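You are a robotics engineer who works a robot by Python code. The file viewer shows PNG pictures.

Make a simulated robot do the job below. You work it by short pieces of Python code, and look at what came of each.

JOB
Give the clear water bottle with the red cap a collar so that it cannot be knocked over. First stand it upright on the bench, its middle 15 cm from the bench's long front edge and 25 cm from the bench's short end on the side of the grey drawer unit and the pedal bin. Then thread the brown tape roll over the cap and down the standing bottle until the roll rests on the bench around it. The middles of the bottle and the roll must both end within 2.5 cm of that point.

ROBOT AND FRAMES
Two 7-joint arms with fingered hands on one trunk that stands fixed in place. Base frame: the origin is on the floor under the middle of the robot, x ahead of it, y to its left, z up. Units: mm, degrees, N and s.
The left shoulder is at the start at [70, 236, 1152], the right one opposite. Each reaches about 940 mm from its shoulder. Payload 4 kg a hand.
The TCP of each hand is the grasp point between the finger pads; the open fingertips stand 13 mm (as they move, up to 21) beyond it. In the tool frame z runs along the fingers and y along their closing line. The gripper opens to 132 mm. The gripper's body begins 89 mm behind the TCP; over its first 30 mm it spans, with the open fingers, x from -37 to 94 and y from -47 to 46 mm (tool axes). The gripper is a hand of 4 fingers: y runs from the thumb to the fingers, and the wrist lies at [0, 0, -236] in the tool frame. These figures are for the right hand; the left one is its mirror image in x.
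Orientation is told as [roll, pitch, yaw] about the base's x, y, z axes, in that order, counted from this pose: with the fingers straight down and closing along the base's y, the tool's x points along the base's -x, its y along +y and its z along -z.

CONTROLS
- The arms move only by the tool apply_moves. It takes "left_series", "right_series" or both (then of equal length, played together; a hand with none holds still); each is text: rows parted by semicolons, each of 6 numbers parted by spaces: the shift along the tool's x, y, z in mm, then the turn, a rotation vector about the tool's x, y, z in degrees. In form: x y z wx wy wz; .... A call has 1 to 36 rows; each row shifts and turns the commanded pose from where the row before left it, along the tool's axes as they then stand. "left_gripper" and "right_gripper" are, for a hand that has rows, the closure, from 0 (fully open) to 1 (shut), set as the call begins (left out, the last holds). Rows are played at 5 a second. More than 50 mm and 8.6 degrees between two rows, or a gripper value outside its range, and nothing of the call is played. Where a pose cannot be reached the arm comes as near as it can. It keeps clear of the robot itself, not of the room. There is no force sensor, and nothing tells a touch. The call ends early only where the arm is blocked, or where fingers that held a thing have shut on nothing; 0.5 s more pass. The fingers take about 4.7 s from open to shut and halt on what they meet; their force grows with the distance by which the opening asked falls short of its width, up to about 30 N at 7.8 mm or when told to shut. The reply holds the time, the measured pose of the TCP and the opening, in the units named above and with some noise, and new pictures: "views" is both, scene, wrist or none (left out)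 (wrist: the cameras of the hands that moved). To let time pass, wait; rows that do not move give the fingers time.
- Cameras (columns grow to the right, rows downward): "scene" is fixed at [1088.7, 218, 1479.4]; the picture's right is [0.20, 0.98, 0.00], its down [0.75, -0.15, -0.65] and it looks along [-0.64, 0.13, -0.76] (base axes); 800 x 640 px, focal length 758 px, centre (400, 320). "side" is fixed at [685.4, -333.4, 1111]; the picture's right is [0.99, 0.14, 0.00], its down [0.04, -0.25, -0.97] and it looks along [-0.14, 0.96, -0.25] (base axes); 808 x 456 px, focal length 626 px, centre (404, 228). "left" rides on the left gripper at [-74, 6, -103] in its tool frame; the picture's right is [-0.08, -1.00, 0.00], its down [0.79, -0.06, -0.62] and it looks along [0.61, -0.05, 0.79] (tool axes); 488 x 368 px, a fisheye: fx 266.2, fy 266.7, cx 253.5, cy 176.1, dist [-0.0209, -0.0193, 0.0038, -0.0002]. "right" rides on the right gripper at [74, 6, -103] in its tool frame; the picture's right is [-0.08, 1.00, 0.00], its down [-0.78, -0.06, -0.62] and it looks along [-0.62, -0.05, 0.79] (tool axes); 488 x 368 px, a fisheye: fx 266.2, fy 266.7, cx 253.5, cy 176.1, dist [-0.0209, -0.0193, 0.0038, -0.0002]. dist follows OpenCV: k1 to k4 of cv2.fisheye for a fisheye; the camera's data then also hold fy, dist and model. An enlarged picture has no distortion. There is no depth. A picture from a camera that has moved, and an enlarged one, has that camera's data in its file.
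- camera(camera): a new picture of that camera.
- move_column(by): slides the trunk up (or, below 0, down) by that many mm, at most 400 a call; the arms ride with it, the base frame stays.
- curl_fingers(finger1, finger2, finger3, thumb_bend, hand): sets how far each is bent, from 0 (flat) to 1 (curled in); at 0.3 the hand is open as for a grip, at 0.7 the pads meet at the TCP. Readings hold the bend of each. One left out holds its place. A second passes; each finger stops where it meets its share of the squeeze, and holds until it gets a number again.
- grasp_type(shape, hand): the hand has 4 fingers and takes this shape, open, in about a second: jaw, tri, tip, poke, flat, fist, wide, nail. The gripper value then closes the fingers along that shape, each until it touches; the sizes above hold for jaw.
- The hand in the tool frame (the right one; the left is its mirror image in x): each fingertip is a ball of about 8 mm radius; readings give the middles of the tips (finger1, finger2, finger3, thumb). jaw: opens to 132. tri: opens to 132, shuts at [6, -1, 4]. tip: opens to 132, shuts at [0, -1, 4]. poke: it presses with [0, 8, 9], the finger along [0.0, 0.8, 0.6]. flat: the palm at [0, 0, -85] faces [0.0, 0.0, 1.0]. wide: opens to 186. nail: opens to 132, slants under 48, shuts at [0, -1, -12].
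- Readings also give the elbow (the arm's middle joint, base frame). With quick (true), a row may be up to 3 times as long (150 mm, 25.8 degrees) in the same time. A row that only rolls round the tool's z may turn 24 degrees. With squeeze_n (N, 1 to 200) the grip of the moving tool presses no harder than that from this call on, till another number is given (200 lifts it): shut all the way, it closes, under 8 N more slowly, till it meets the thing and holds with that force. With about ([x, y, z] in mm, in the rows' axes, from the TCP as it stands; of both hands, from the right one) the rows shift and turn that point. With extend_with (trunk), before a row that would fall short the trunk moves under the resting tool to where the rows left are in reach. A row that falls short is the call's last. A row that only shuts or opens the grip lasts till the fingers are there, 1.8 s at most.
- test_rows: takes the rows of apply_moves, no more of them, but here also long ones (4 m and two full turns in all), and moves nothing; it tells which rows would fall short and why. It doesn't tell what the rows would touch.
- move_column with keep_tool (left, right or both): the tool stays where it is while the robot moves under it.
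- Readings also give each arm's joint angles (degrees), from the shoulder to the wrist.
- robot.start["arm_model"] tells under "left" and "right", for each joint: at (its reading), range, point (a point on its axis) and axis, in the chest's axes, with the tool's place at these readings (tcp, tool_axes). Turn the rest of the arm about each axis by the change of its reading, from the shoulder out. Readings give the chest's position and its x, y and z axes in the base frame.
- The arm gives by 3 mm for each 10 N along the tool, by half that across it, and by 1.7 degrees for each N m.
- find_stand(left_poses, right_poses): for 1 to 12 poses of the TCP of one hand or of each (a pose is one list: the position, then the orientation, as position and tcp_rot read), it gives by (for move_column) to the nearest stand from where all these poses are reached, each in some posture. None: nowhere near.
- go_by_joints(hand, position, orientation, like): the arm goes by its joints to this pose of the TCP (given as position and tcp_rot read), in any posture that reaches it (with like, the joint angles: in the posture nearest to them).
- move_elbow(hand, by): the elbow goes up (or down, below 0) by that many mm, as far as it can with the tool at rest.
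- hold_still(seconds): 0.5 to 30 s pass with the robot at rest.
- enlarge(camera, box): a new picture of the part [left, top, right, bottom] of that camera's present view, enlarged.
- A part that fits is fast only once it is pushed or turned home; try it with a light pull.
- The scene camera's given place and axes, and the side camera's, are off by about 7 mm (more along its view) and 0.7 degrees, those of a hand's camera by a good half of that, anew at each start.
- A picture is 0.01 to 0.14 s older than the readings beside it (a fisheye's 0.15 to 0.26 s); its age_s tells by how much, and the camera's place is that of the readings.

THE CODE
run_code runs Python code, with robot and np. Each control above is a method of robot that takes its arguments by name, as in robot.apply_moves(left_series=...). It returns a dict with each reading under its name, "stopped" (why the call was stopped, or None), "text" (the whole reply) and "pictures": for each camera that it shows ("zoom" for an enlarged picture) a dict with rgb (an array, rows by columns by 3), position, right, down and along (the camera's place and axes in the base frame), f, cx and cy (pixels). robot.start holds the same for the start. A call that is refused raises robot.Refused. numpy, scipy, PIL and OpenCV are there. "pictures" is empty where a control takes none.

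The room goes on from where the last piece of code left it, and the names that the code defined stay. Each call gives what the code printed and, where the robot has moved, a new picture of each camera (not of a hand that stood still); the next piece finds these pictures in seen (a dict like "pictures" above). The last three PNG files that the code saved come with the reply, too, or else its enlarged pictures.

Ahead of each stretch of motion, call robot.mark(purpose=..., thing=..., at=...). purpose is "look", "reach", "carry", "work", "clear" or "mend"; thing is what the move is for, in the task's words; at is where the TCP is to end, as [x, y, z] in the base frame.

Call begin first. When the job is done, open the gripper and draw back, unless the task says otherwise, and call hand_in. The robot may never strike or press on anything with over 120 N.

Request:
begin()

```text
The code runs in /workdir/runs/start0.
time: 0.0
left_position: [308.3, 449.3, 976.3]
left_tcp_rot: [-0.1, 0.0, 0.0]
left_width: 131.9
left_shape: jaw
left_bend: [0.3, 0.3, 0.3, 0.3]
left_fingertips: [[-22.8, 74.6, 4.9], [-0.3, 74.5, 4.8], [23.3, 73.7, 5.7], [0.1, -76.6, 4.5]]
left_joint angles: [18.9, 130.2, -17.1, 134.6, -65.4, 30.1, -141.5]
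left_elbow: [28.4, 508.3, 1367.5]
right_position: [551.2, 104.5, 1049.8]
right_tcp_rot: [0.0, 0.1, 0.2]
right_width: 132.1
right_shape: jaw
right_bend: [0.3, 0.3, 0.3, 0.3]
right_fingertips: [[23.0, 74.1, 5.6], [-0.3, 74.1, 5.5], [-22.9, 74.5, 4.8], [0.3, -74.9, 4.2]]
right_joint angles: [126.9, -16.9, -115.6, 54.1, -83.7, 49.4, 65.5]
right_elbow: [337.2, -109.5, 1337.9]
trunk travel left (down, up): [-631.0, 309.0]
chest position: [1.9, 2.6, 1150.9]
chest axes: [[1.0, 0.0004, -0.0026], [-0.0004, 1.0, -0.0023], [0.0026, 0.0023, 1.0]]
at 0 s; pictures: scene, right, left, side
```

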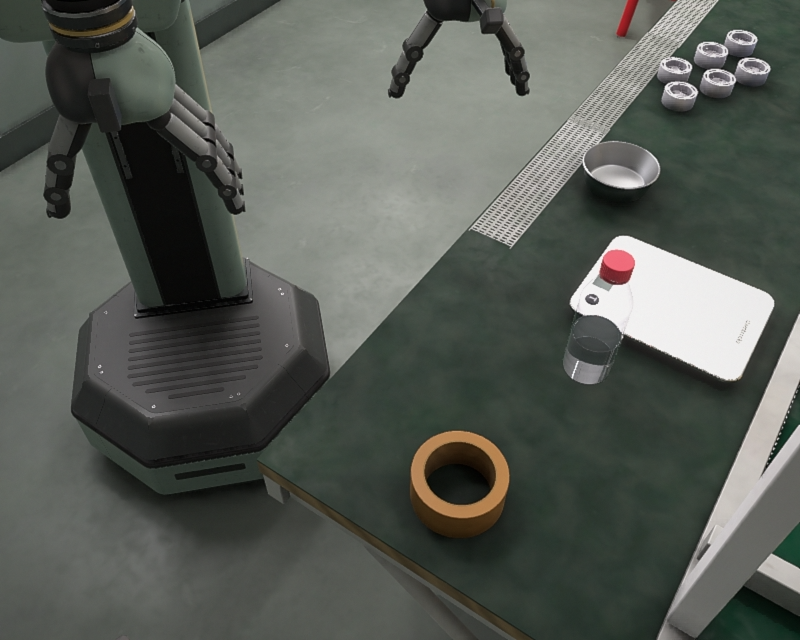

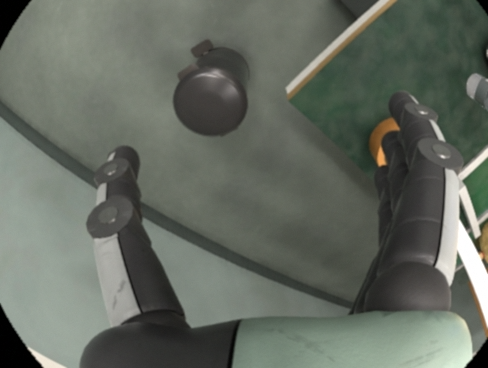

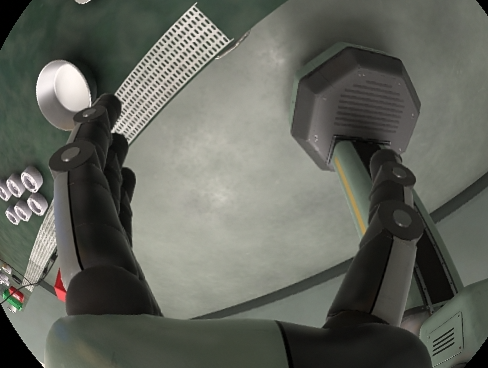

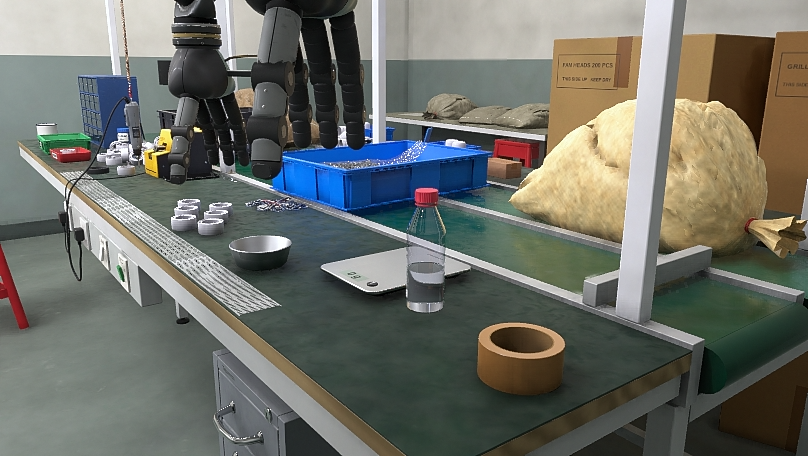

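```python
from PIL import Image
import cv2, json
print(robot.start.keys())
P=robot.start['pictures']
for k,v in P.items():
    print(k,{a:(b if a!='rgb' else b.shape) for a,b in v.items()})
print(robot.start['arm_model'])
print([a for a in dir(robot) if not a.startswith('_')])
z1=robot.enlarge(camera='scene',box=[540,230,680,400])['pictures']['zoom']
z2=robot.enlarge(camera='scene',box=[390,410,530,550])['pictures']['zoom']
z3=robot.enlarge(camera='side',box=[380,170,590,410])['pictures']['zoom']
print({a:(b if a!='rgb' else b.shape) for a,b in z1.items()})
```

```text
dict_keys(['stopped', 'text', 'time', 'left_position', 'left_tcp_rot', 'left_width', 'left_shape', 'left_bend', 'left_fingertips', 'left_joint angles', 'left_elbow', 'right_position', 'right_tcp_rot', 'right_width', 'right_shape', 'right_bend', 'right_fingertips', 'right_joint angles', 'right_elbow', 'trunk travel left (down, up)', 'chest position', 'chest axes', 'pictures', 'arm_model'])
scene {'position': array([1088.7,  218. , 1479.4]), 'right': array([0.2013, 0.9795, 0.    ]), 'down': array([ 0.7456, -0.1532, -0.6486]), 'along': array([-0.6353,  0.1306, -0.7612]), 'f': 757.8, 'cx': 400.0, 'cy': 320.0, 'age_s': 0.082, 'rgb': (640, 800, 3)}
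right {'position': array([ 475.9,  112. , 1153. ]), 'right': array([ 0.0772,  0.9971, -0.0016]), 'down': array([ 0.7858, -0.0598,  0.6156]), 'along': array([ 0.6137, -0.0486, -0.788 ]), 'f': 266.2, 'cx': 253.5, 'cy': 176.1, 'fy': 266.7, 'dist': array([-0.0209, -0.0193,  0.0038, -0.0002]), 'model': 'fisheye', 'age_s': 0.22, 'rgb': (368, 488, 3)}
left {'position': array([ 382.9,  457.2, 1078.4]), 'right': array([ 0.0768, -0.9971,  0.0015]), 'down': array([-0.7835, -0.0594,  0.6186]), 'along': array([-0.6166, -0.0487, -0.7857]), 'f': 266.2, 'cx': 253.5, 'cy': 176.1, 'fy': 266.7, 'dist': array([-0.0209, -0.0193,  0.0038, -0.0002]), 'model': 'fisheye', 'age_s': 0.228, 'rgb': (368, 488, 3)}
side {'position': array([ 685.4, -333.4, 1111. ]), 'right': array([0.9899, 0.1419, 0.    ]), 'down': array([ 0.0357, -0.2489, -0.9679]), 'along': array([-0.1373,  0.9581, -0.2515]), 'f': 626.4, 'cx': 404.0, 'cy': 228.0, 'age_s': 0.11, 'rgb': (456, 808, 3)}
{'left': {'at': [18.92, 130.2, -17.1, 134.64, -65.38, 30.1, -141.53], 'range': [[-66.0, 170.0], [-23.0, 147.0], [-147.0, 147.0], [2.0, 144.0], [-84.0, 84.0], [-115.0, 115.0], [-172.0, 172.0]], 'point': [[67.0, 159.6, 0.8], [67.0, 232.9, 1.0], [45.0, 312.3, 64.7], [24.4, 503.6, 216.7], [277.5, 412.6, 132.1], [302.2, 443.6, 64.4], [302.4, 443.8, 9.4]], 'axis': [[0.0, -1.0, -0.0023], [0.9451, -0.0007, 0.3267], [0.2109, -0.7624, -0.6118], [-0.0394, 0.6188, -0.7846], [-0.5362, -0.6757, -0.5059], [-0.783, 0.622, -0.001], [-0.004, -0.0034, 1.0]], 'slides': [False, False, False, False, False, False, False], 'tcp': [303.2, 444.5, -171.9], 'tool_axes': [[-1.0, -0.0001, -0.004], [-0.0001, 1.0, 0.0034], [0.004, 0.0034, -1.0]]}, 'right': {'at': [126.93, -16.92, -115.57, 54.11, -83.68, 49.44, 65.47], 'range': [[-66.0, 170.0], [-23.0, 147.0], [-147.0, 147.0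], [2.0, 144.0], [-84.0, 84.0], [-115.0, 115.0], [-172.0, 172.0]], 'point': [[67.0, -164.9, 0.1], [67.0, -238.1, -0.1], [146.6, -207.9, 60.1], [333.7, -110.4, 184.8], [489.1, 124.8, 189.9], [543.6, 100.3, 139.0], [543.8, 100.4, 84.0]], 'axis': [[0.0, -1.0, -0.0023], [0.6029, 0.0018, -0.7978], [0.7633, 0.2897, 0.5775], [-0.6441, 0.4115, 0.6449], [0.5886, -0.2718, 0.7613], [0.4146, 0.91, 0.0043], [0.0041, 0.0029, -1.0]], 'slides': [False, False, False, False, False, False, False], 'tcp': [544.5, 100.9, -97.3], 'tool_axes': [[-1.0, -0.0005, -0.0041], [-0.0005, 1.0, 0.0029], [0.0041, 0.0029, -1.0]]}}
['Refused', 'start']
{'position': array([1088.7,  218. , 1479.4]), 'right': array([0.2013, 0.9795, 0.    ]), 'down': array([ 0.7456, -0.1532, -0.6486]), 'along': array([-0.6353,  0.1306, -0.7612]), 'f': 2852.9, 'cx': -390.6, 'cy': 338.8, 'age_s': 0.082, 'rgb': (640, 800, 3)}
at 0 s; pictures: 002_zoom.png, 003_zoom.png, 004_zoom.png
```

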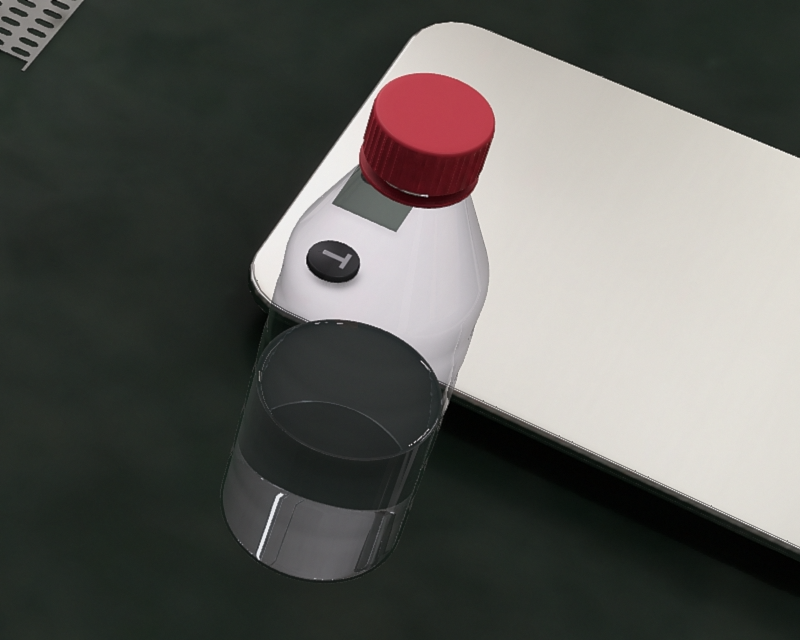

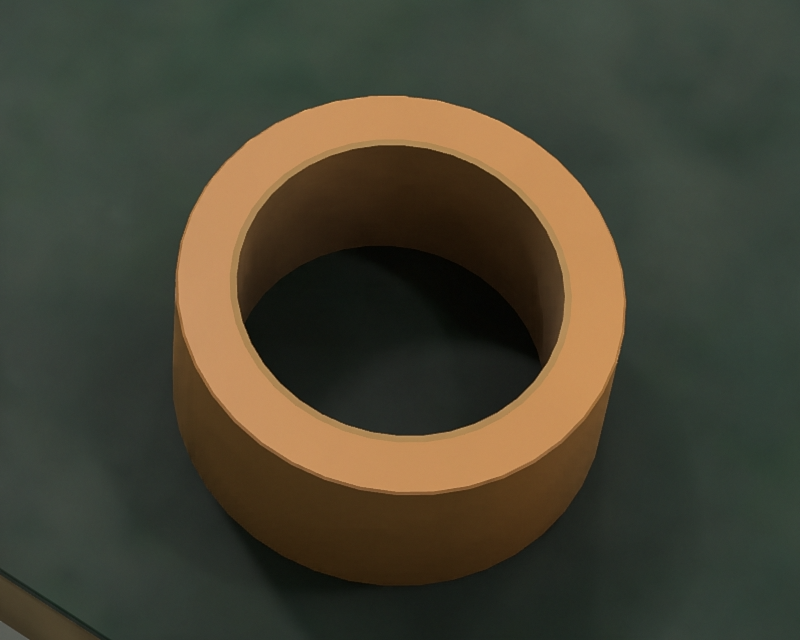

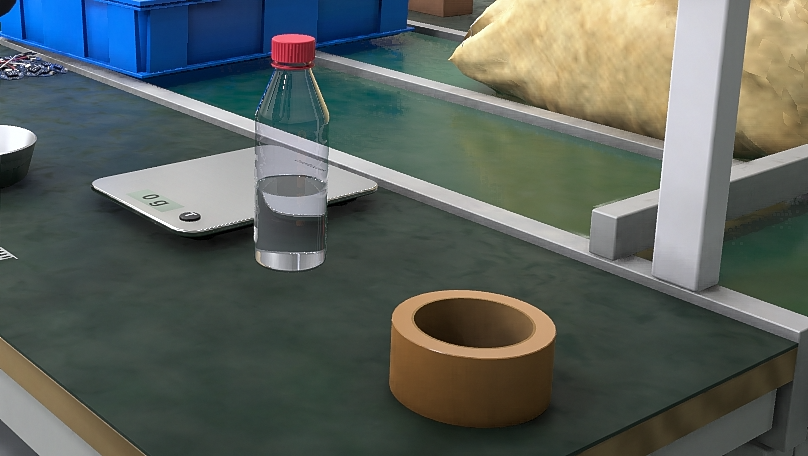

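```python
from scipy.optimize import least_squares
from scipy.spatial.transform import Rotation as Rot
def ray(c,u,v):
    if c.get('model')=='fisheye':
        K=np.array([[c['f'],0,c['cx']],[0,c['fy'],c['cy']],[0,0,1.]])
        x,y=cv2.fisheye.undistortPoints(np.array([[[u,v]]],float),K,np.array(c['dist']))[0,0]
    else:
        x=(u-c['cx'])/c['f']; y=(v-c['cy'])/c['f']
    d=np.array(c['right'])*x+np.array(c['down'])*y+np.array(c['along'])
    return np.array(c['position'],float),d/np.linalg.norm(d)
def proj(c,p):
    q=np.atleast_2d(np.array(p,float))-c['position']
    X=np.stack([q@c['right'],q@c['down'],q@c['along']],1)
    if c.get('model')=='fisheye':
        r=np.hypot(X[:,0],X[:,1]); th=np.arctan2(r,X[:,2]); k=c['dist']
        td=th*(1+k[0]*th**2+k[1]*th**4+k[2]*th**6+k[3]*th**8)
        return np.stack([c['cx']+c['f']*td*X[:,0]/r,c['cy']+c['fy']*td*X[:,1]/r],1)
    return np.stack([c['cx']+c['f']*X[:,0]/X[:,2],c['cy']+c['f']*X[:,1]/X[:,2]],1)
def onz(c,u,v,z):
    o,d=ray(c,u,v); return o+d*(z-o[2])/d[2]
def tri(*obs):
    A=np.zeros((3,3));b=np.zeros(3);rs=[]
    for c,u,v in obs:
        o,d=ray(c,u,v);M=np.eye(3)-np.outer(d,d);A+=M;b+=M@o;rs.append((o,M))
    p=np.linalg.solve(A,b)
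    return p.round(1),[round(float(np.linalg.norm(M@(p-o))),1) for o,M in rs]
print('cap top',tri((z1,434,113),(z3,293,38)))
print('roll top',tri((z2,401,289),(z3,474,322)))
print('strip corner',tri((P['scene'],511,247),(P['side'],281,304)))
print('strip corner',tri((P['scene'],470,229),(P['side'],238,315)))
z4=robot.enlarge(camera='scene',box=[230,410,370,530])['pictures']['zoom']
z5=robot.enlarge(camera='side',box=[180,256,540,456])['pictures']['zoom']
z6=robot.enlarge(camera='scene',box=[430,170,560,280])['pictures']['zoom']
```

```text
cap top (array([595. , 546.7, 934.7]), [4.1, 4.1])
roll top (array([728.3, 354.4, 799.3]), [3.0, 3.0])
strip corner (array([379.9, 518.4, 757.4]), [6.2, 6.2])
strip corner (array([330.4, 473.6, 754.8]), [6.5, 6.5])
at 0 s; pictures: 005_zoom.png, 006_zoom.png, 007_zoom.png
```

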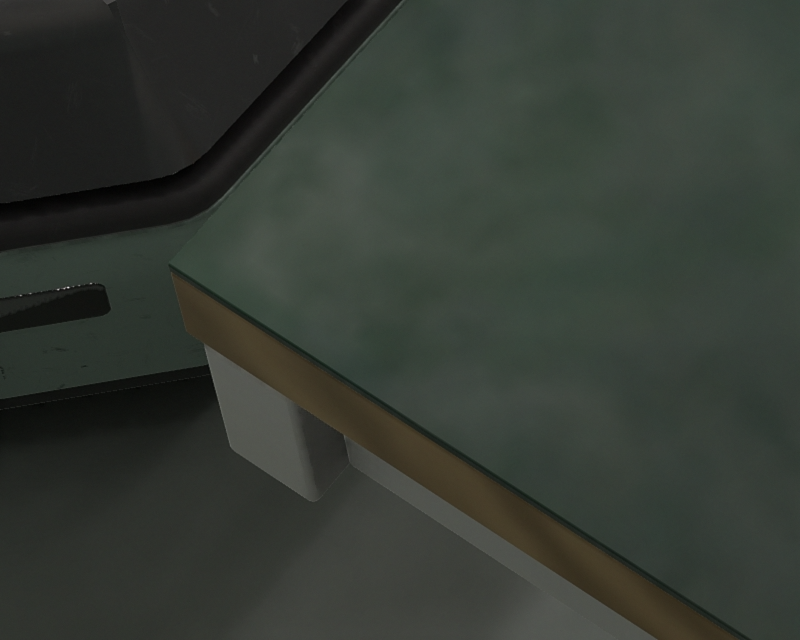

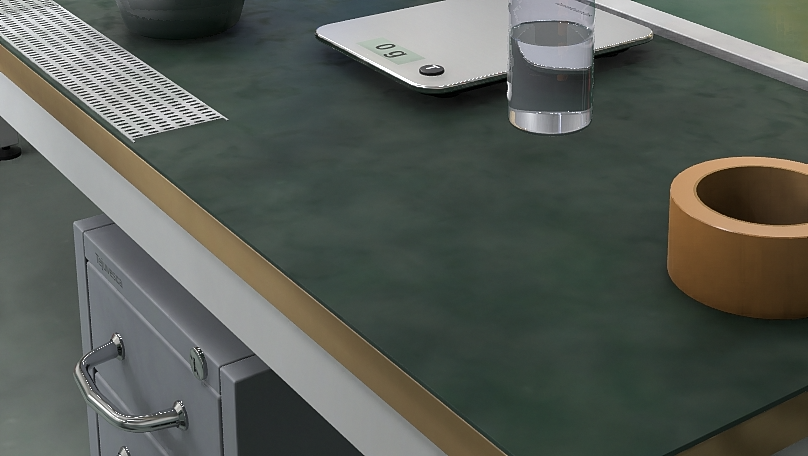

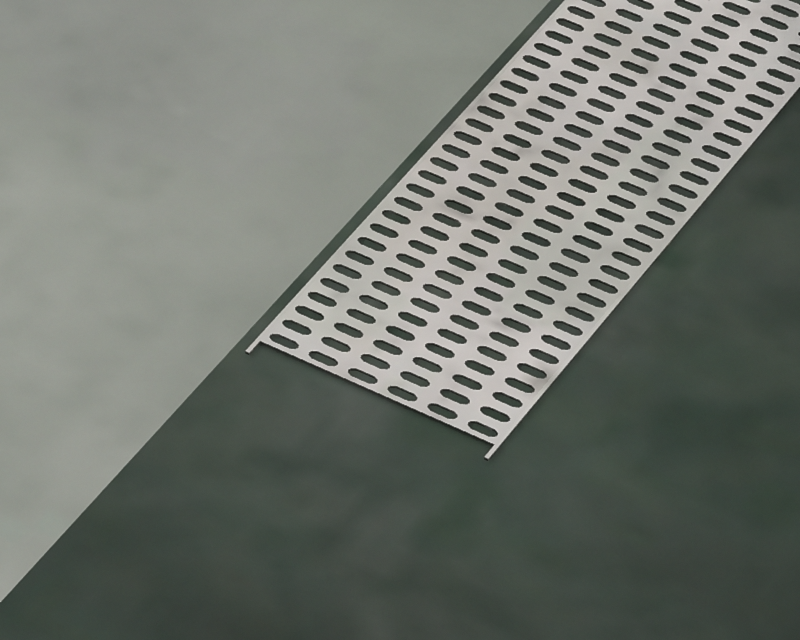

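```python
z7=robot.enlarge(camera='right',box=[260,0,440,170])['pictures']['zoom']
z8=robot.enlarge(camera='left',box=[130,0,290,110])['pictures']['zoom']
z9=robot.enlarge(camera='side',box=[200,260,340,340])['pictures']['zoom']
print({a:(b if a!='rgb' else b.shape) for a,b in z7.items()})
```

```text
{'position': array([ 475.9,  112. , 1153. ]), 'right': array([ 0.0772,  0.9971, -0.0016]), 'down': array([ 0.7858, -0.0598,  0.6156]), 'along': array([ 0.6137, -0.0486, -0.788 ]), 'f': 440.8, 'cx': -10.9, 'cy': 483.8, 'age_s': 0.22, 'rgb': (488, 488, 3)}
at 0 s; pictures: 008_zoom.png, 009_zoom.png, 010_zoom.png
```

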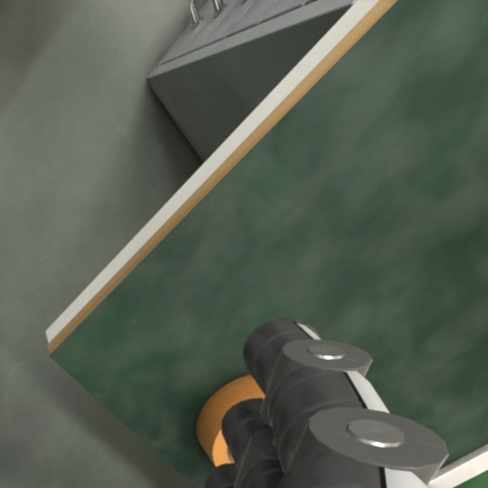

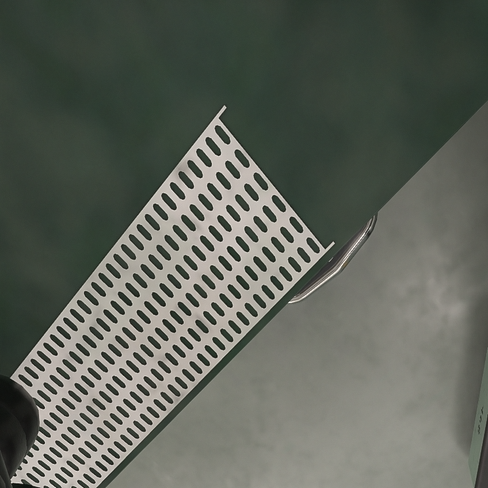

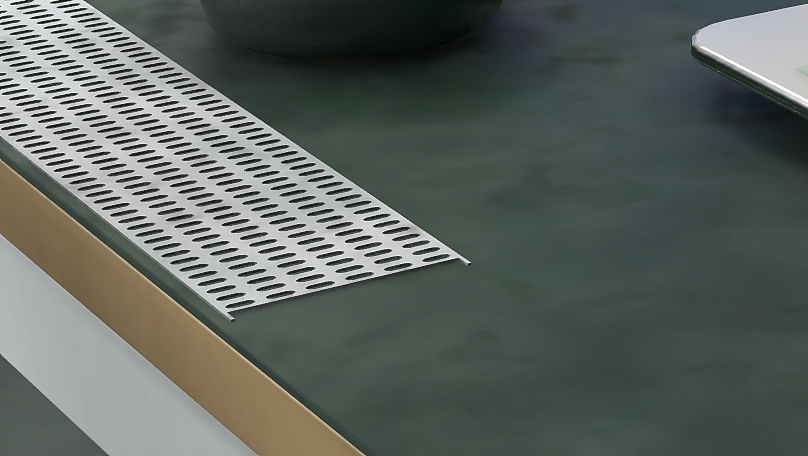

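```python
R0=np.diag([-1.,1,-1])
def Rof(rpy): return Rot.from_euler('xyz',rpy,degrees=True).as_matrix()@R0
def rpyof(R): return Rot.from_matrix(R@R0.T).as_euler('xyz',degrees=True)
def tips(s,h): return np.array(s[h+'_position'])+np.array(s[h+'_fingertips'])@Rof(s[h+'_tcp_rot']).T
S=robot.start
def draw(c,pts,name,r=None,gain=1.0):
    im=np.clip(255*(c['rgb']/255.)**(1/gain),0,255).astype(np.uint8).copy()
    for p in pts:
        u,v=proj(c,p)[0]
        rr=3 if r is None else int(round(r*c['f']/((np.array(p)-c['position'])@c['along'])))
        if abs(u)<5000 and abs(v)<5000: cv2.circle(im,(int(round(u)),int(round(v))),abs(rr),(255,255,0),1)
    Image.fromarray(im).save(name)
za=robot.enlarge(camera='scene',box=[30,110,270,240])['pictures']['zoom']
zb=robot.enlarge(camera='scene',box=[375,10,545,120])['pictures']['zoom']
zc=robot.enlarge(camera='side',box=[155,80,385,200])['pictures']['zoom']
T=np.vstack([tips(S,'left'),tips(S,'right')])
for z,n in((za,'a'),(zb,'b'),(zc,'c')):
    draw(z,T,n+'.png',8,1.6); print(proj(z,T).round(1).tolist())
```

```text
[[1642.5, 18.4], [1623.6, -15.6], [1602.2, -47.5], [1217.6, 29.3], [672.3, 322.7], [677.8, 377.6], [684.7, 431.2], [90.6, 449.8]]
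[[695.4, 397.8], [668.6, 349.8], [638.4, 304.8], [95.5, 413.2], [-674.5, 827.5], [-666.6, 904.9], [-656.9, 980.6], [-1495.7, 1006.8]]
[[317.8, 316.4], [265.6, 315.0], [210.7, 316.2], [87.0, 379.6], [528.3, 252.4], [622.9, 253.9], [716.0, 252.5], [406.7, 354.0]]
at 0 s; pictures: a.png, b.png, c.png
```

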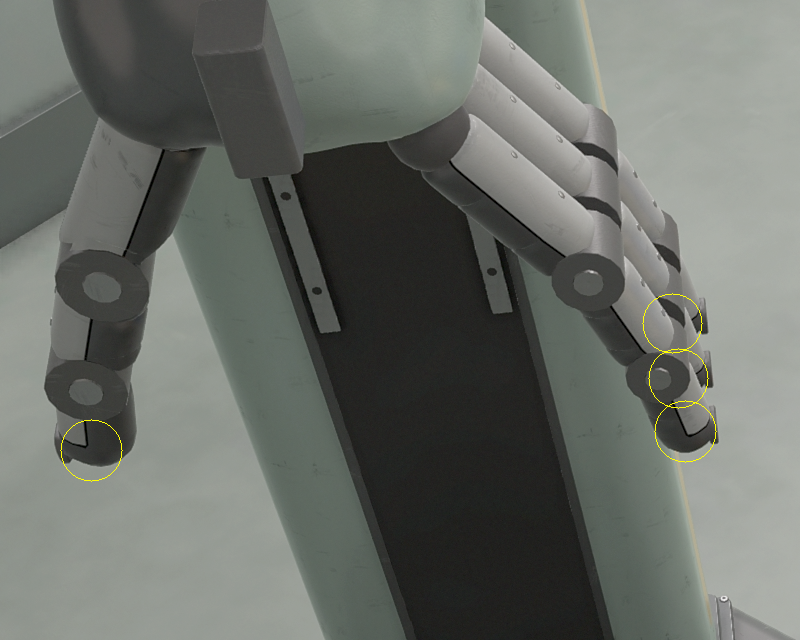

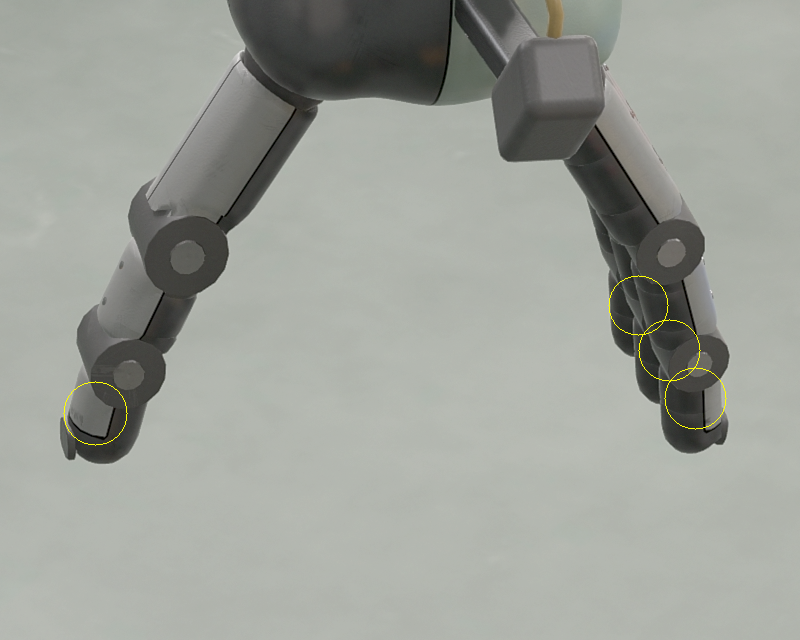

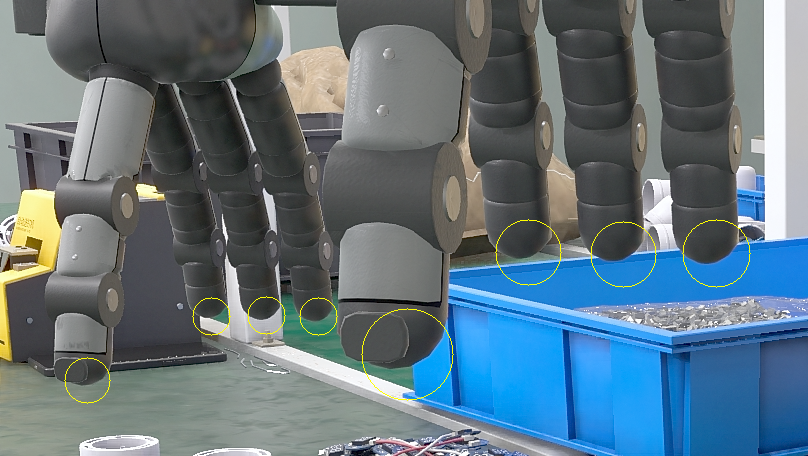

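```python
zd=robot.enlarge(camera='side',box=[385,180,470,320])['pictures']['zoom']
ze=robot.enlarge(camera='side',box=[465,312,580,402])['pictures']['zoom']
zf=robot.enlarge(camera='side',box=[340,330,720,456])['pictures']['zoom']
draw(zd,[],'a.png',gain=1.2);draw(ze,[],'b.png',gain=1.2);draw(zf,[],'c.png',gain=1.5)
```

```text
at 0 s; pictures: a.png, b.png, c.png
```

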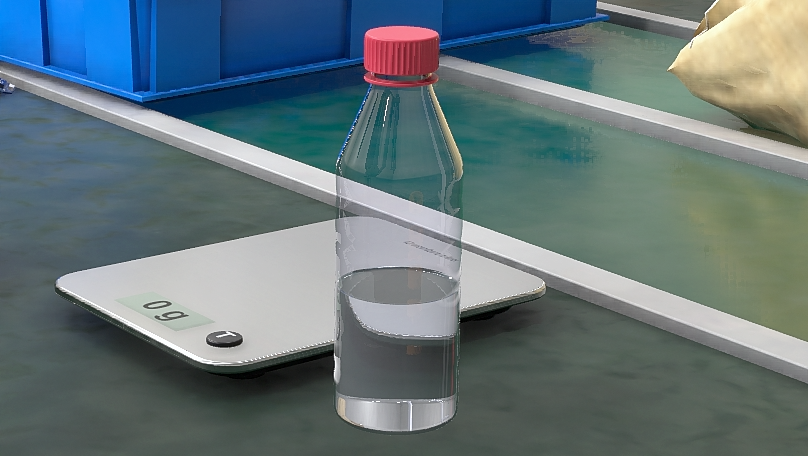

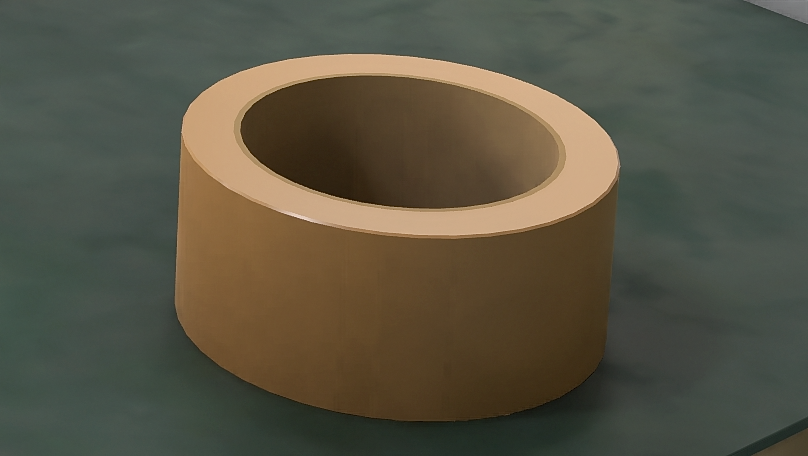

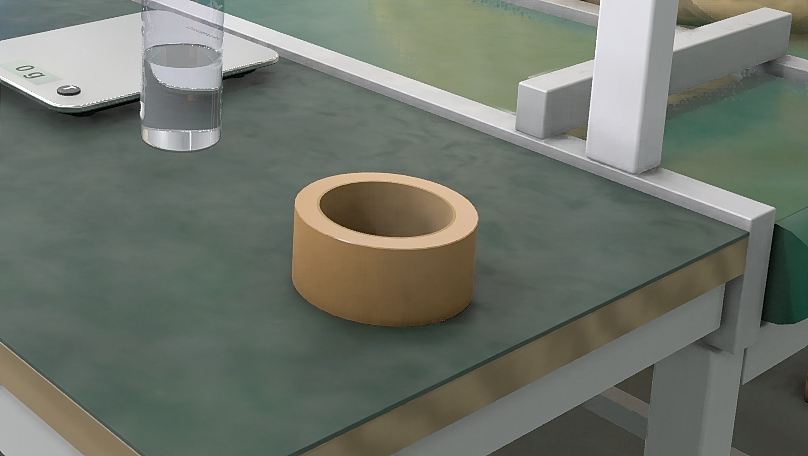

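```python
def corr(c,d):
    # d: shift (cam axes) and rotvec (deg, cam axes)
    M=np.stack([c['right'],c['down'],c['along']],1)
    M2=M@Rot.from_rotvec(d[3:],degrees=True).as_matrix()
    o=dict(c);o['position']=np.array(c['position'])+M@d[:3];o['right'],o['down'],o['along']=M2.T
    return o
TL=tips(S,'left');TR=tips(S,'right')
init=dict(scene=np.zeros(6),side=np.zeros(6),left=np.zeros(6),right=np.zeros(6),
 zt=[752.],C=[640.,150],ang=[42.],A=[330,473,755.],B=[380,518.],bot=[595,546.],bh=[183.],br=[28.],cr=[17.],roll=[728,354.],rh=[48.],ro=[52.],ri=[38.],btn=[520,600,775.])
known=[('scene',za,TR[3],(97,427)),('scene',za,TR[2],(686,420)),('scene',zb,TL[3],(103,428)),('scene',zb,TL[0],(691,423)),
('side',zc,TL[3],(84,358)),('side',zc,TL[1],(261,301)),('side',zc,TR[0],(516,227)),('side',zc,TR[2],(704,231)),('side',zc,TR[3],(393,316))]
pts=[('scene',z6,'A',(247,352)),('scene',z6,'B',(487,458)),('left',z8,'A',(333,243)),('left',z8,'B',(225,107)),('side',z9,'A',(234,320)),('side',z9,'B',(469,264)),
('scene',z4,'C',(169,264)),('right',z7,'C',(51,355)),('scene',z1,'btn',(333,259)),('side',zd,'btn',(224,337))]
lines=[('scene',z6,'f',[(0,602),(555,0)]),('left',z8,'f',[(487,101),(380,208),(105,487)]),('right',z7,'f',[(397,0)]),('side',zf,'f',[(0,338),(147,455)]),
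('scene',z4,'s',[(750,635)]),('side',zf,'s',[(290,454),(748,232)]),('side',ze,'s',[(728,454),(807,417)])]
circ=[('scene',z2,'ri',[(237,280),(390,145),(565,298),(410,436)]),('scene',z2,'ro',[(176,285),(390,96),(625,305),(412,494)]),('scene',z2,'rb',[(398,585)]),('scene',z2,'rib',[(383,246)]),
('side',ze,'ri',[(241,129),(365,75),(559,156),(435,208)]),('side',ze,'ro',[(182,128),(360,54),(619,165),(440,238)]),('side',ze,'rb',[(435,421)]),
('scene',z1,'cap',[(373,110),(430,73),(495,119),(440,157)]),('side',zd,'cap',[(364,35),(440,36),(402,26)]),
('scene',z1,'bb',[(322,582),(222,505),(260,562),(385,558)]),('side',zd,'bb',[(396,433),(335,409),(457,412)])]
keys=list(init);
def unpack(x):
    o={};i=0
    for k in keys:
        n=len(init[k]);o[k]=np.array(x[i:i+n]);i+=n
    return o
def geo(p):
    zt=p['zt'][0]
    return dict(ri=(p['roll'],zt+p['rh'][0],p['ri'][0]),ro=(p['roll'],zt+p['rh'][0],p['ro'][0]),rb=(p['roll'],zt,p['ro'][0]),rib=(p['roll'],zt,p['ri'][0]),cap=(p['bot'],zt+p['bh'][0],p['cr'][0]),bb=(p['bot'],zt,p['br'][0]))
def perp(c,uv,X):
    o,d=ray(c,*uv);e=(X-o)-d*((X-o)@d);return [e@c['right'],e@c['down']]
def res(x):
    p=unpack(x);r=[];zt=p['zt'][0]
    for k,s in(('scene',1),('side',1),('left',.6),('right',.6)):
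        r+=list(p[k]/np.array([4,4,7,.45,.45,.45])/s)
    for k,c,X,uv in known: r+=list(np.array(perp(corr(c,p[k]),uv,X))/2.)
    Q=dict(A=p['A'],B=np.r_[p['B'],p['A'][2]],C=np.r_[p['C'],zt],btn=p['btn'])
    r.append((p['A'][2]-zt-1.5)/1)
    for k,c,n,uv in pts: r+=list(np.array(perp(corr(c,p[k]),uv,Q[n]))/.8)
    a=np.radians(p['ang'][0]);es=np.array([np.cos(a),np.sin(a),0]);ef=np.array([-np.sin(a),np.cos(a),0])
    for k,c,n,L in lines:
        for uv in L:
            o,d=ray(corr(c,p[k]),*uv);nn=np.cross(d,ef if n=='f' else es);r.append((Q['C']-o)@nn/np.linalg.norm(nn)/.8)
    G=geo(p)
    for k,c,n,L in circ:
        for uv in L:
            X=onz(corr(c,p[k]),*uv,G[n][1]);r.append((np.linalg.norm(X[:2]-G[n][0])-G[n][2])/(.6 if k=='scene' else 1.))
    return np.array(r)
sol=least_squares(res,np.concatenate([init[k] for k in keys]))
F=unpack(sol.x);sd=unpack(np.sqrt(np.diag(np.linalg.inv(sol.jac.T@sol.jac))))
for k in keys: print(k,F[k].round(2),sd[k].round(2))
print(sol.fun.round(1))
a=np.radians(F['ang'][0]);es=np.array([np.cos(a),np.sin(a),0]);ef=np.array([-np.sin(a),np.cos(a),0])
C=np.r_[F['C'],F['zt']];TG=C+150*es+250*ef;print('target',TG)
cs=corr(P['side'],F['side'])
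print('post base',onz(cs,617,316,F['zt'][0]+15),onz(cs,640,322,F['zt'][0]+15),onz(cs,651,318,F['zt'][0]+15),'back corner',onz(corr(zf,F['side']),748,232,F['zt'][0]))
draw(corr(P['scene'],F['scene']),[TG],'a.png',25);draw(cs,[TG],'b.png',25)
```

```text
scene [ 1.46  6.42 -3.43  0.53  0.04 -0.56] [2.63 1.9  3.27 0.13 0.16 0.13]
side [ 3.26  2.77  2.37 -0.27 -0.13 -0.18] [1.85 1.53 2.95 0.11 0.15 0.13]
left [ 1.48  0.88  1.67 -0.07  0.02  0.17] [1.74 1.88 3.04 0.24 0.23 0.21]
right [-2.19  2.21  2.87 -0.2  -0.26  0.07] [1.76 1.84 3.94 0.22 0.22 0.19]
zt [749.56] [1.64]
C [645.21 152.6 ] [1.3  1.24]
ang [44.81] [0.14]
A [330.35 474.57 749.63] [1.63 1.63 1.7 ]
B [376.92 520.86] [1.57 1.76]
bot [591.96 552.76] [1.33 1.8 ]
bh [179.13] [0.91]
br [27.69] [0.41]
cr [16.67] [0.28]
roll [727.71 358.23] [1.43 1.4 ]
rh [44.01] [0.49]
ro [49.86] [0.33]
ri [36.3] [0.28]
btn [503.37 590.35 767.72] [1.61 2.2  1.89]
[ 0.4  1.6 -0.5  1.2  0.1 -1.2  0.8  0.7  0.3 -0.6 -0.3 -0.4  0.6  0.4
  0.4 -0.2  0.1  0.6 -0.9  0.9  0.7 -0.7 -1.   0.3 -0.5  1.6 -0.2  0.9
 -0.7 -0.   0.3 -0.5 -0.5  0.   0.2 -1.2  0.3  0.1  0.4 -0.3 -0.2  0.7
 -1.4  0.2  0.  -0.6 -0.2  0.4  0.3 -0.1  0.   0.2 -0.4  0.4 -0.8  0.2
 -0.6 -0.5  0.2 -0.  -0.   0.   0.   0.4 -0.7  0.  -0.3  0.5  0.2  0.8
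 -0.5  0.4  0.2 -0.4  0.1 -0.3  0.1  0.5  0.5  0.1  0.2 -0.   0.   0.1
  0.3 -0.7  0.1  0.1 -0.4 -0.8  0.2 -0.9 -0.6  0.1  0.2  0.3 -0.2 -0.7
 -0.4 -0.2  1.6  0.4 -0.2  0.4 -0.5  0.1 -1.1  0.6  0.9]
target [575.44765822 435.68126324 749.55597806]
post base [866.17613712 519.97182784 764.55597806] [893.57348902 502.94971944 764.55597806] [911.72132882 519.73069624 764.55597806] back corner [948.69251573 453.48616338 749.55597806]
at 0 s; pictures: a.png, b.png
```

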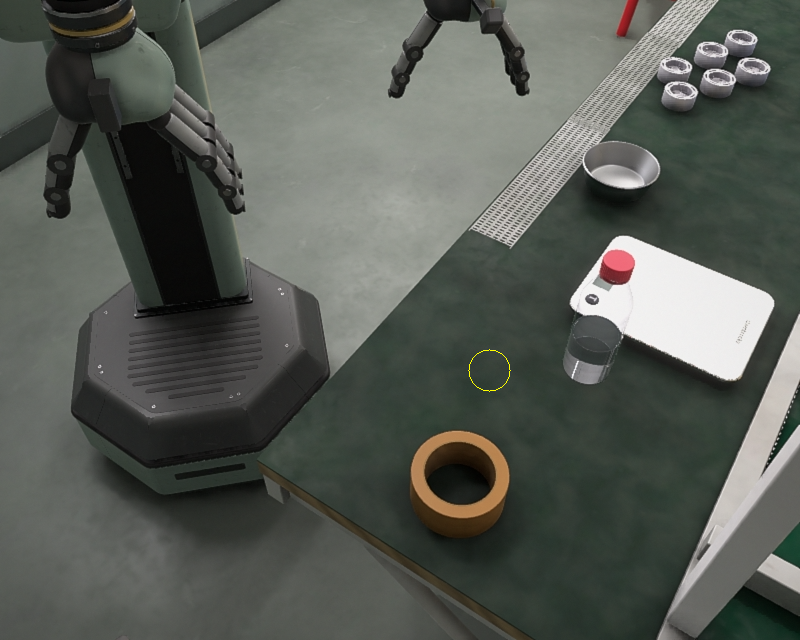

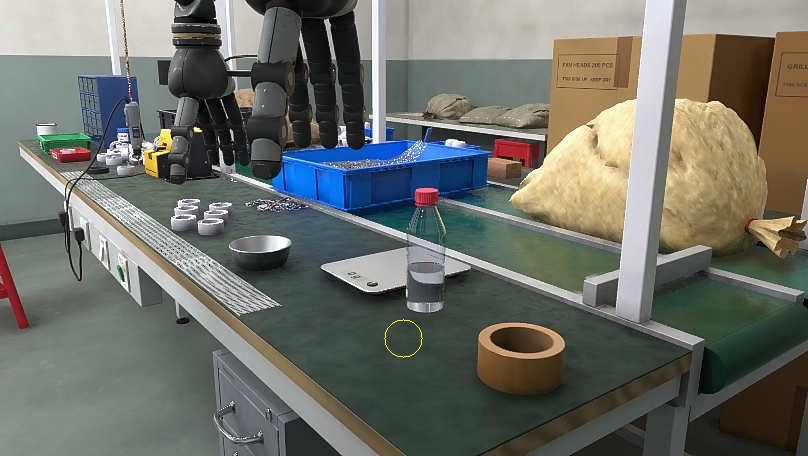

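```python
from scipy.interpolate import CubicSpline, PchipInterpolator
from scipy.spatial.transform import Slerp
def ori(tilt,az): return Rof([0,-tilt,az])
def rows_from(poses):
    out=[]
    for (p0,Ra),(p1,Rb) in zip(poses[:-1],poses[1:]):
        out.append(np.r_[Ra.T@(np.array(p1)-p0),Rot.from_matrix(Ra.T@Rb).as_rotvec(degrees=True)])
    return np.array(out)
def txt(r): return '; '.join(' '.join('%.3f'%v for v in x) for x in r)
def path(W,v=35,w=7.,n=None):
    Pp=np.array([x[0] for x in W],float);RR=Rot.from_matrix([x[1] for x in W])
    d=[max(np.linalg.norm(Pp[i+1]-Pp[i])/v,np.degrees((RR[i].inv()*RR[i+1]).magnitude())/w,1e-3) for i in range(len(W)-1)]
    s=np.r_[0,np.cumsum(d)]
    if n is None: n=int(np.ceil(s[-1]))+2
    k=np.minimum(1,np.minimum(np.arange(1,n+1),np.arange(n,0,-1))/3.)
    t=np.clip(np.r_[0,np.cumsum(k)]/k.sum()*s[-1],0,s[-1])
    return list(zip(PchipInterpolator(s,Pp)(t),Slerp(s,RR)(t).as_matrix()))
def cur(s): return np.array(s['left_position'],float),Rof(s['left_tcp_rot'])
def hd(az): return np.array([np.cos(np.radians(az)),np.sin(np.radians(az)),0])
Z=np.array([0,0,1.]);ZT=750.
BOT=np.r_[F['bot'],ZT];ROLL=np.r_[F['roll'],ZT];TG[2]=ZT
r=robot.camera(camera='side');print(r.keys())
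for az in (20,30,40):
    Rb=ori(80,az);Rr=ori(70,az)
    W=[cur(S),(BOT+88*Z-85*hd(az)+15*Z,Rb),(BOT+85*Z,Rb),(BOT+115*Z,Rb),(TG+85*Z,Rb),(TG+95*Z-80*hd(az),Rb),(ROLL+90*Z-90*hd(az),Rr),(ROLL+35*Z,Rr),(ROLL+240*Z,Rr),(TG+240*Z,Rr),(TG+35*Z,Rr)]
    print(az,robot.test_rows(left_series=txt(rows_from(W)))['text'])
```

```text
dict_keys(['stopped', 'text', 'taken', 'pictures'])
20 left hand would fall short: row 1, 2, 4, 5, 6, 7, 8, 10 (row 1: joint 5, 7 at its end (1 is at the shoulder); short by 40.0 mm and 14.0 degrees; another posture of the arm reaches the last pose; with extend_with the robot looks for a place from which the rows are in reach)
left fingertips at the last pose, as now bent (base frame): [[561.0, 508.0, 805.0], [553.0, 506.0, 784.0], [546.0, 503.0, 762.0], [604.0, 364.0, 784.0]]
30 left hand would fall short: row 1, 2, 4, 5, 6, 7, 8, 9, 10 (row 1: joint 5, 7 at its end (1 is at the shoulder); short by 40.0 mm and 14.0 degrees; another posture of the arm reaches the last pose; with extend_with the robot looks for a place from which the rows are in reach)
left fingertips at the last pose, as now bent (base frame): [[548.0, 505.0, 805.0], [541.0, 501.0, 783.0], [534.0, 497.0, 762.0], [615.0, 371.0, 784.0]]
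40 left hand would fall short: row 1, 2, 4, 5, 6, 7, 8, 9, 10 (row 1: the arm can't take that pose from this posture; short by 67.0 mm and 23.0 degrees; another posture of the arm reaches the last pose; with extend_with the robot looks for a place from which the rows are in reach)
left fingertips at the last pose, as now bent (base frame): [[536.0, 499.0, 805.0], [530.0, 494.0, 783.0], [524.0, 489.0, 762.0], [626.0, 379.0, 784.0]]
at 0 s; pictures: scene, side
```

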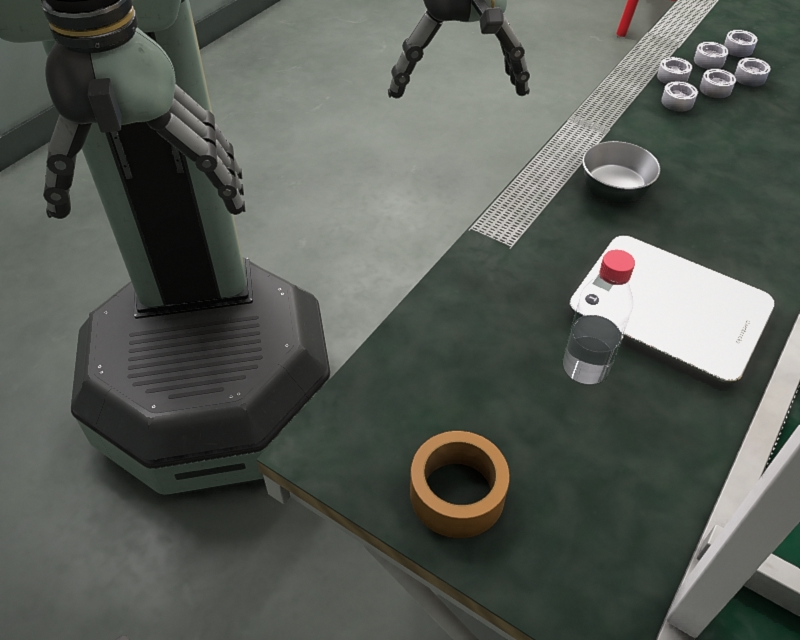

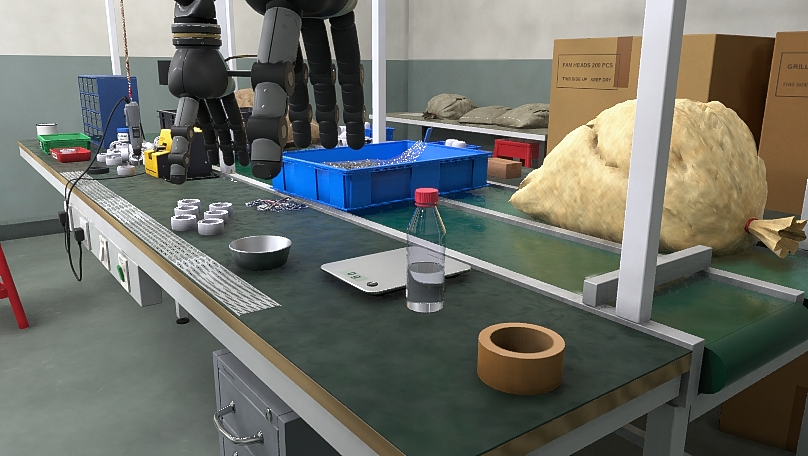

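```python
AM=S['arm_model'];CH=np.array(S['chest position']);CA=np.array(S['chest axes']).T
def rodr(a,t):
    a=a/np.linalg.norm(a);K=np.array([[0,-a[2],a[1]],[a[2],0,-a[0]],[-a[1],a[0],0]]);return np.eye(3)+np.sin(t)*K+(1-np.cos(t))*K@K
AMn={h:{k:np.array(v) for k,v in AM[h].items()} for h in AM}
def fk(q,h='left',dz=0):
    m=AMn[h];R=CA.copy();t=CH+[0,0,dz];ps=[];ax=[]
    for i in range(7):
        p=m['point'][i];ps.append(R@p+t);ax.append(R@m['axis'][i])
        Ri=rodr(m['axis'][i],np.radians(q[i]-m['at'][i]))
        t=t+R@(p-Ri@p);R=R@Ri
    return R@m['tcp']+t,R@m['tool_axes'].T,np.array(ps),np.array(ax)
print(fk(AM['left']['at'])[:3])
def ik(p,R,q0,h='left',dz=0,it=60,centre=0.):
    q=np.array(q0,float);rg=AMn[h]['range'];mid=rg.mean(1);hw=(rg[:,1]-rg[:,0])/2
    for i in range(it):
        P_,R_,ps,ax=fk(q,h,dz)
        e=np.r_[(p-P_)/300,Rot.from_matrix(R@R_.T).as_rotvec()]
        J=np.vstack([np.cross(ax,P_-ps).T/300,ax.T])
        Ji=J.T@np.linalg.inv(J@J.T+1e-3*np.eye(6))
        dq=np.degrees(Ji@e)
        if centre and i<it-8: dq+=(np.eye(7)-Ji@J)@(-centre*((q-mid)/hw)**7)
        elif np.linalg.norm(e)<1e-4: break
        dq*=min(1,15/np.abs(dq).max());q=np.clip(q+dq,rg[:,0],rg[:,1])
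    return q,np.linalg.norm(e)
rng=np.random.default_rng(0)
def sols(p,R,h='left',dz=0,n=25):
    out=[];rg=AMn[h]['range']
    for i in range(n):
        q,e=ik(p,R,rng.uniform(rg[:,0],rg[:,1]),h,dz,it=100,centre=20)
        if e<2e-3 and all(np.abs(q-o).max()>25 for o in out): out.append(q)
    return out
np.set_printoptions(suppress=True,linewidth=160)
for az in (-20,0,30):
  for nm,p,R in (('bot',BOT+85*Z,ori(80,az)),('roll',ROLL+35*Z,ori(70,az)),('tg',TG+35*Z,ori(70,az)),('tgup',TG+240*Z,ori(70,az))):
    for q in sols(p,R): print(az,nm,q.round(),fk(q)[2][3].round())
```

```text
(array([304.47526, 446.82591, 977.18933]), array([[-1.00001036e+00, -4.91160000e-04,  1.39864000e-03],
       [-5.09200000e-04,  1.00000778e+00,  1.10160000e-03],
       [-1.39977000e-03,  1.10026000e-03, -1.00001822e+00]]), array([[  68.83824,  162.22864, 1151.15872],
       [  68.80944,  235.5291 , 1151.19013],
       [  46.9433 ,  315.06681, 1214.76471],
       [  26.66198,  506.70817, 1366.37828],
       [ 279.57842,  415.61483, 1281.32952],
       [ 304.09   ,  446.469  , 1213.494  ],
       [ 304.14692,  446.54258, 1158.49302]]))
-20 bot [ -7.  44.  29.  78. -48.  19. 121.] [ 68. 490. 912.]
-20 bot [  58.    7.   91.   77.   52. -115.  -62.] [357. 310. 969.]
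-20 bot [  65.    5.  105.   82.   19. -111.  -40.] [377. 298. 999.]
-20 roll [ 80. -10. 115.  77.  55. -74. -83.] [ 408.  202. 1076.]
-20 roll [ 17.  18.  19.  78. -49. -19. 106.] [190. 356. 847.]
-20 roll [ 42. -12.  76.  74. -66. -60.  61.] [305. 196. 898.]
-20 tg [  59.  -15.   98.  100.   30. -108.  -47.] [361. 176. 971.]
-20 tg [  2.  82. -45. 101.  20.   6. 162.] [  93.  577. 1084.]
-20 tg [ -9.  28.  32.  97. -54.  -6. 119.] [ 49. 412. 851.]
-20 tg [  71.  -12.  120.  101.  -19. -107.  -19.] [ 390.  192. 1023.]
-20 tgup [ -22.  133.  -38.  117.   49.   -4. -163.] [ 174.  503. 1349.]
-20 tgup [ -4.  47.  38. 115. -64.  -9. 155.] [ 77. 502. 926.]
-20 tgup [ 140.   30.  135.  114.   75.  -13. -155.] [ 272.  431. 1357.]
-20 tgup [ 106.  104. -113.  119.  -16.    2.  172.] [  20.  580. 1125.]
0 bot [ 75.  -1. 113.  96.  39. -98. -62.] [ 402.  256. 1049.]
0 bot [ -1.  18.  46.  94. -49. -11. 111.] [ 83. 363. 827.]
0 bot [-29.  71.  -3.  97.  20.  -1. 159.] [  40.  563. 1034.]
0 roll [  84.   54. -133.   91.   27.  -36. -170.] [ 290.  502. 1106.]
0 roll [  9.  16.   6.  92. -15. -29. 109.] [150. 337. 828.]
0 roll [ 90. -20. 137.  92.  -1. -64. -43.] [ 402.  135. 1129.]
0 tg [ 75. -16. 115. 108.  58. -92. -81.] [ 396.  166. 1053.]
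0 tg [ -9.   9.  34. 110. -40. -26. 111.] [ 39. 305. 811.]
0 tg [-10.  75. -33. 111.  25. -21. 157.] [  77.  567. 1044.]
0 tgup [ 135.   15.  134.  127.   75.  -41. -146.] [ 317.  348. 1368.]
0 tgup [  39.  -15.   43.  127.   65. -102.  -19.] [302. 166. 901.]
0 tgup [ -17.  131.  -31.  129.   35.  -32. -160.] [ 158.  507. 1351.]
0 tgup [  2.  33.  37. 127. -67. -39. 161.] [103. 439. 870.]
0 tgup [  96.  -22.  123.  128.  -62. -101.   30.] [ 400.  127. 1167.]
30 bot [ -9.  17.  17. 107.  12. -27. 106.] [ 47. 348. 822.]
30 bot [ 70. -21. 124. 104. -54. -48.  31.] [ 376.  135. 1019.]
30 bot [-12.  49. -10. 106.  36. -35. 131.] [ 49. 494. 918.]
30 roll [ 19.  18. -28.  85.  47. -42. 104.] [206. 329. 844.]
30 roll [  84.   40. -123.   88.  -19.  -71. -126.] [ 349.  438. 1102.]
30 tg [-11.  16.  -3. 114.  35. -38.  96.] [ 38. 330. 817.]
30 tgup [ 16.  64. -34. 132.  56. -80. 115.] [141. 539. 996.]
30 tgup [  16.   53.   -1.  131.  -71.  -81. -148.] [155. 514. 960.]
30 tgup [-42. 132.  25. 132. -68. -62. -74.] [ 250.  487. 1312.]
30 tgup [ 17.  -3.   5. 132.  68. -62.  30.] [202. 222. 829.]
30 tgup [ 112.   67. -117.  131.  -83.  -68.  -86.] [ 222.  545. 1198.]
at 0 s; pictures: none, as the robot has not moved
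```

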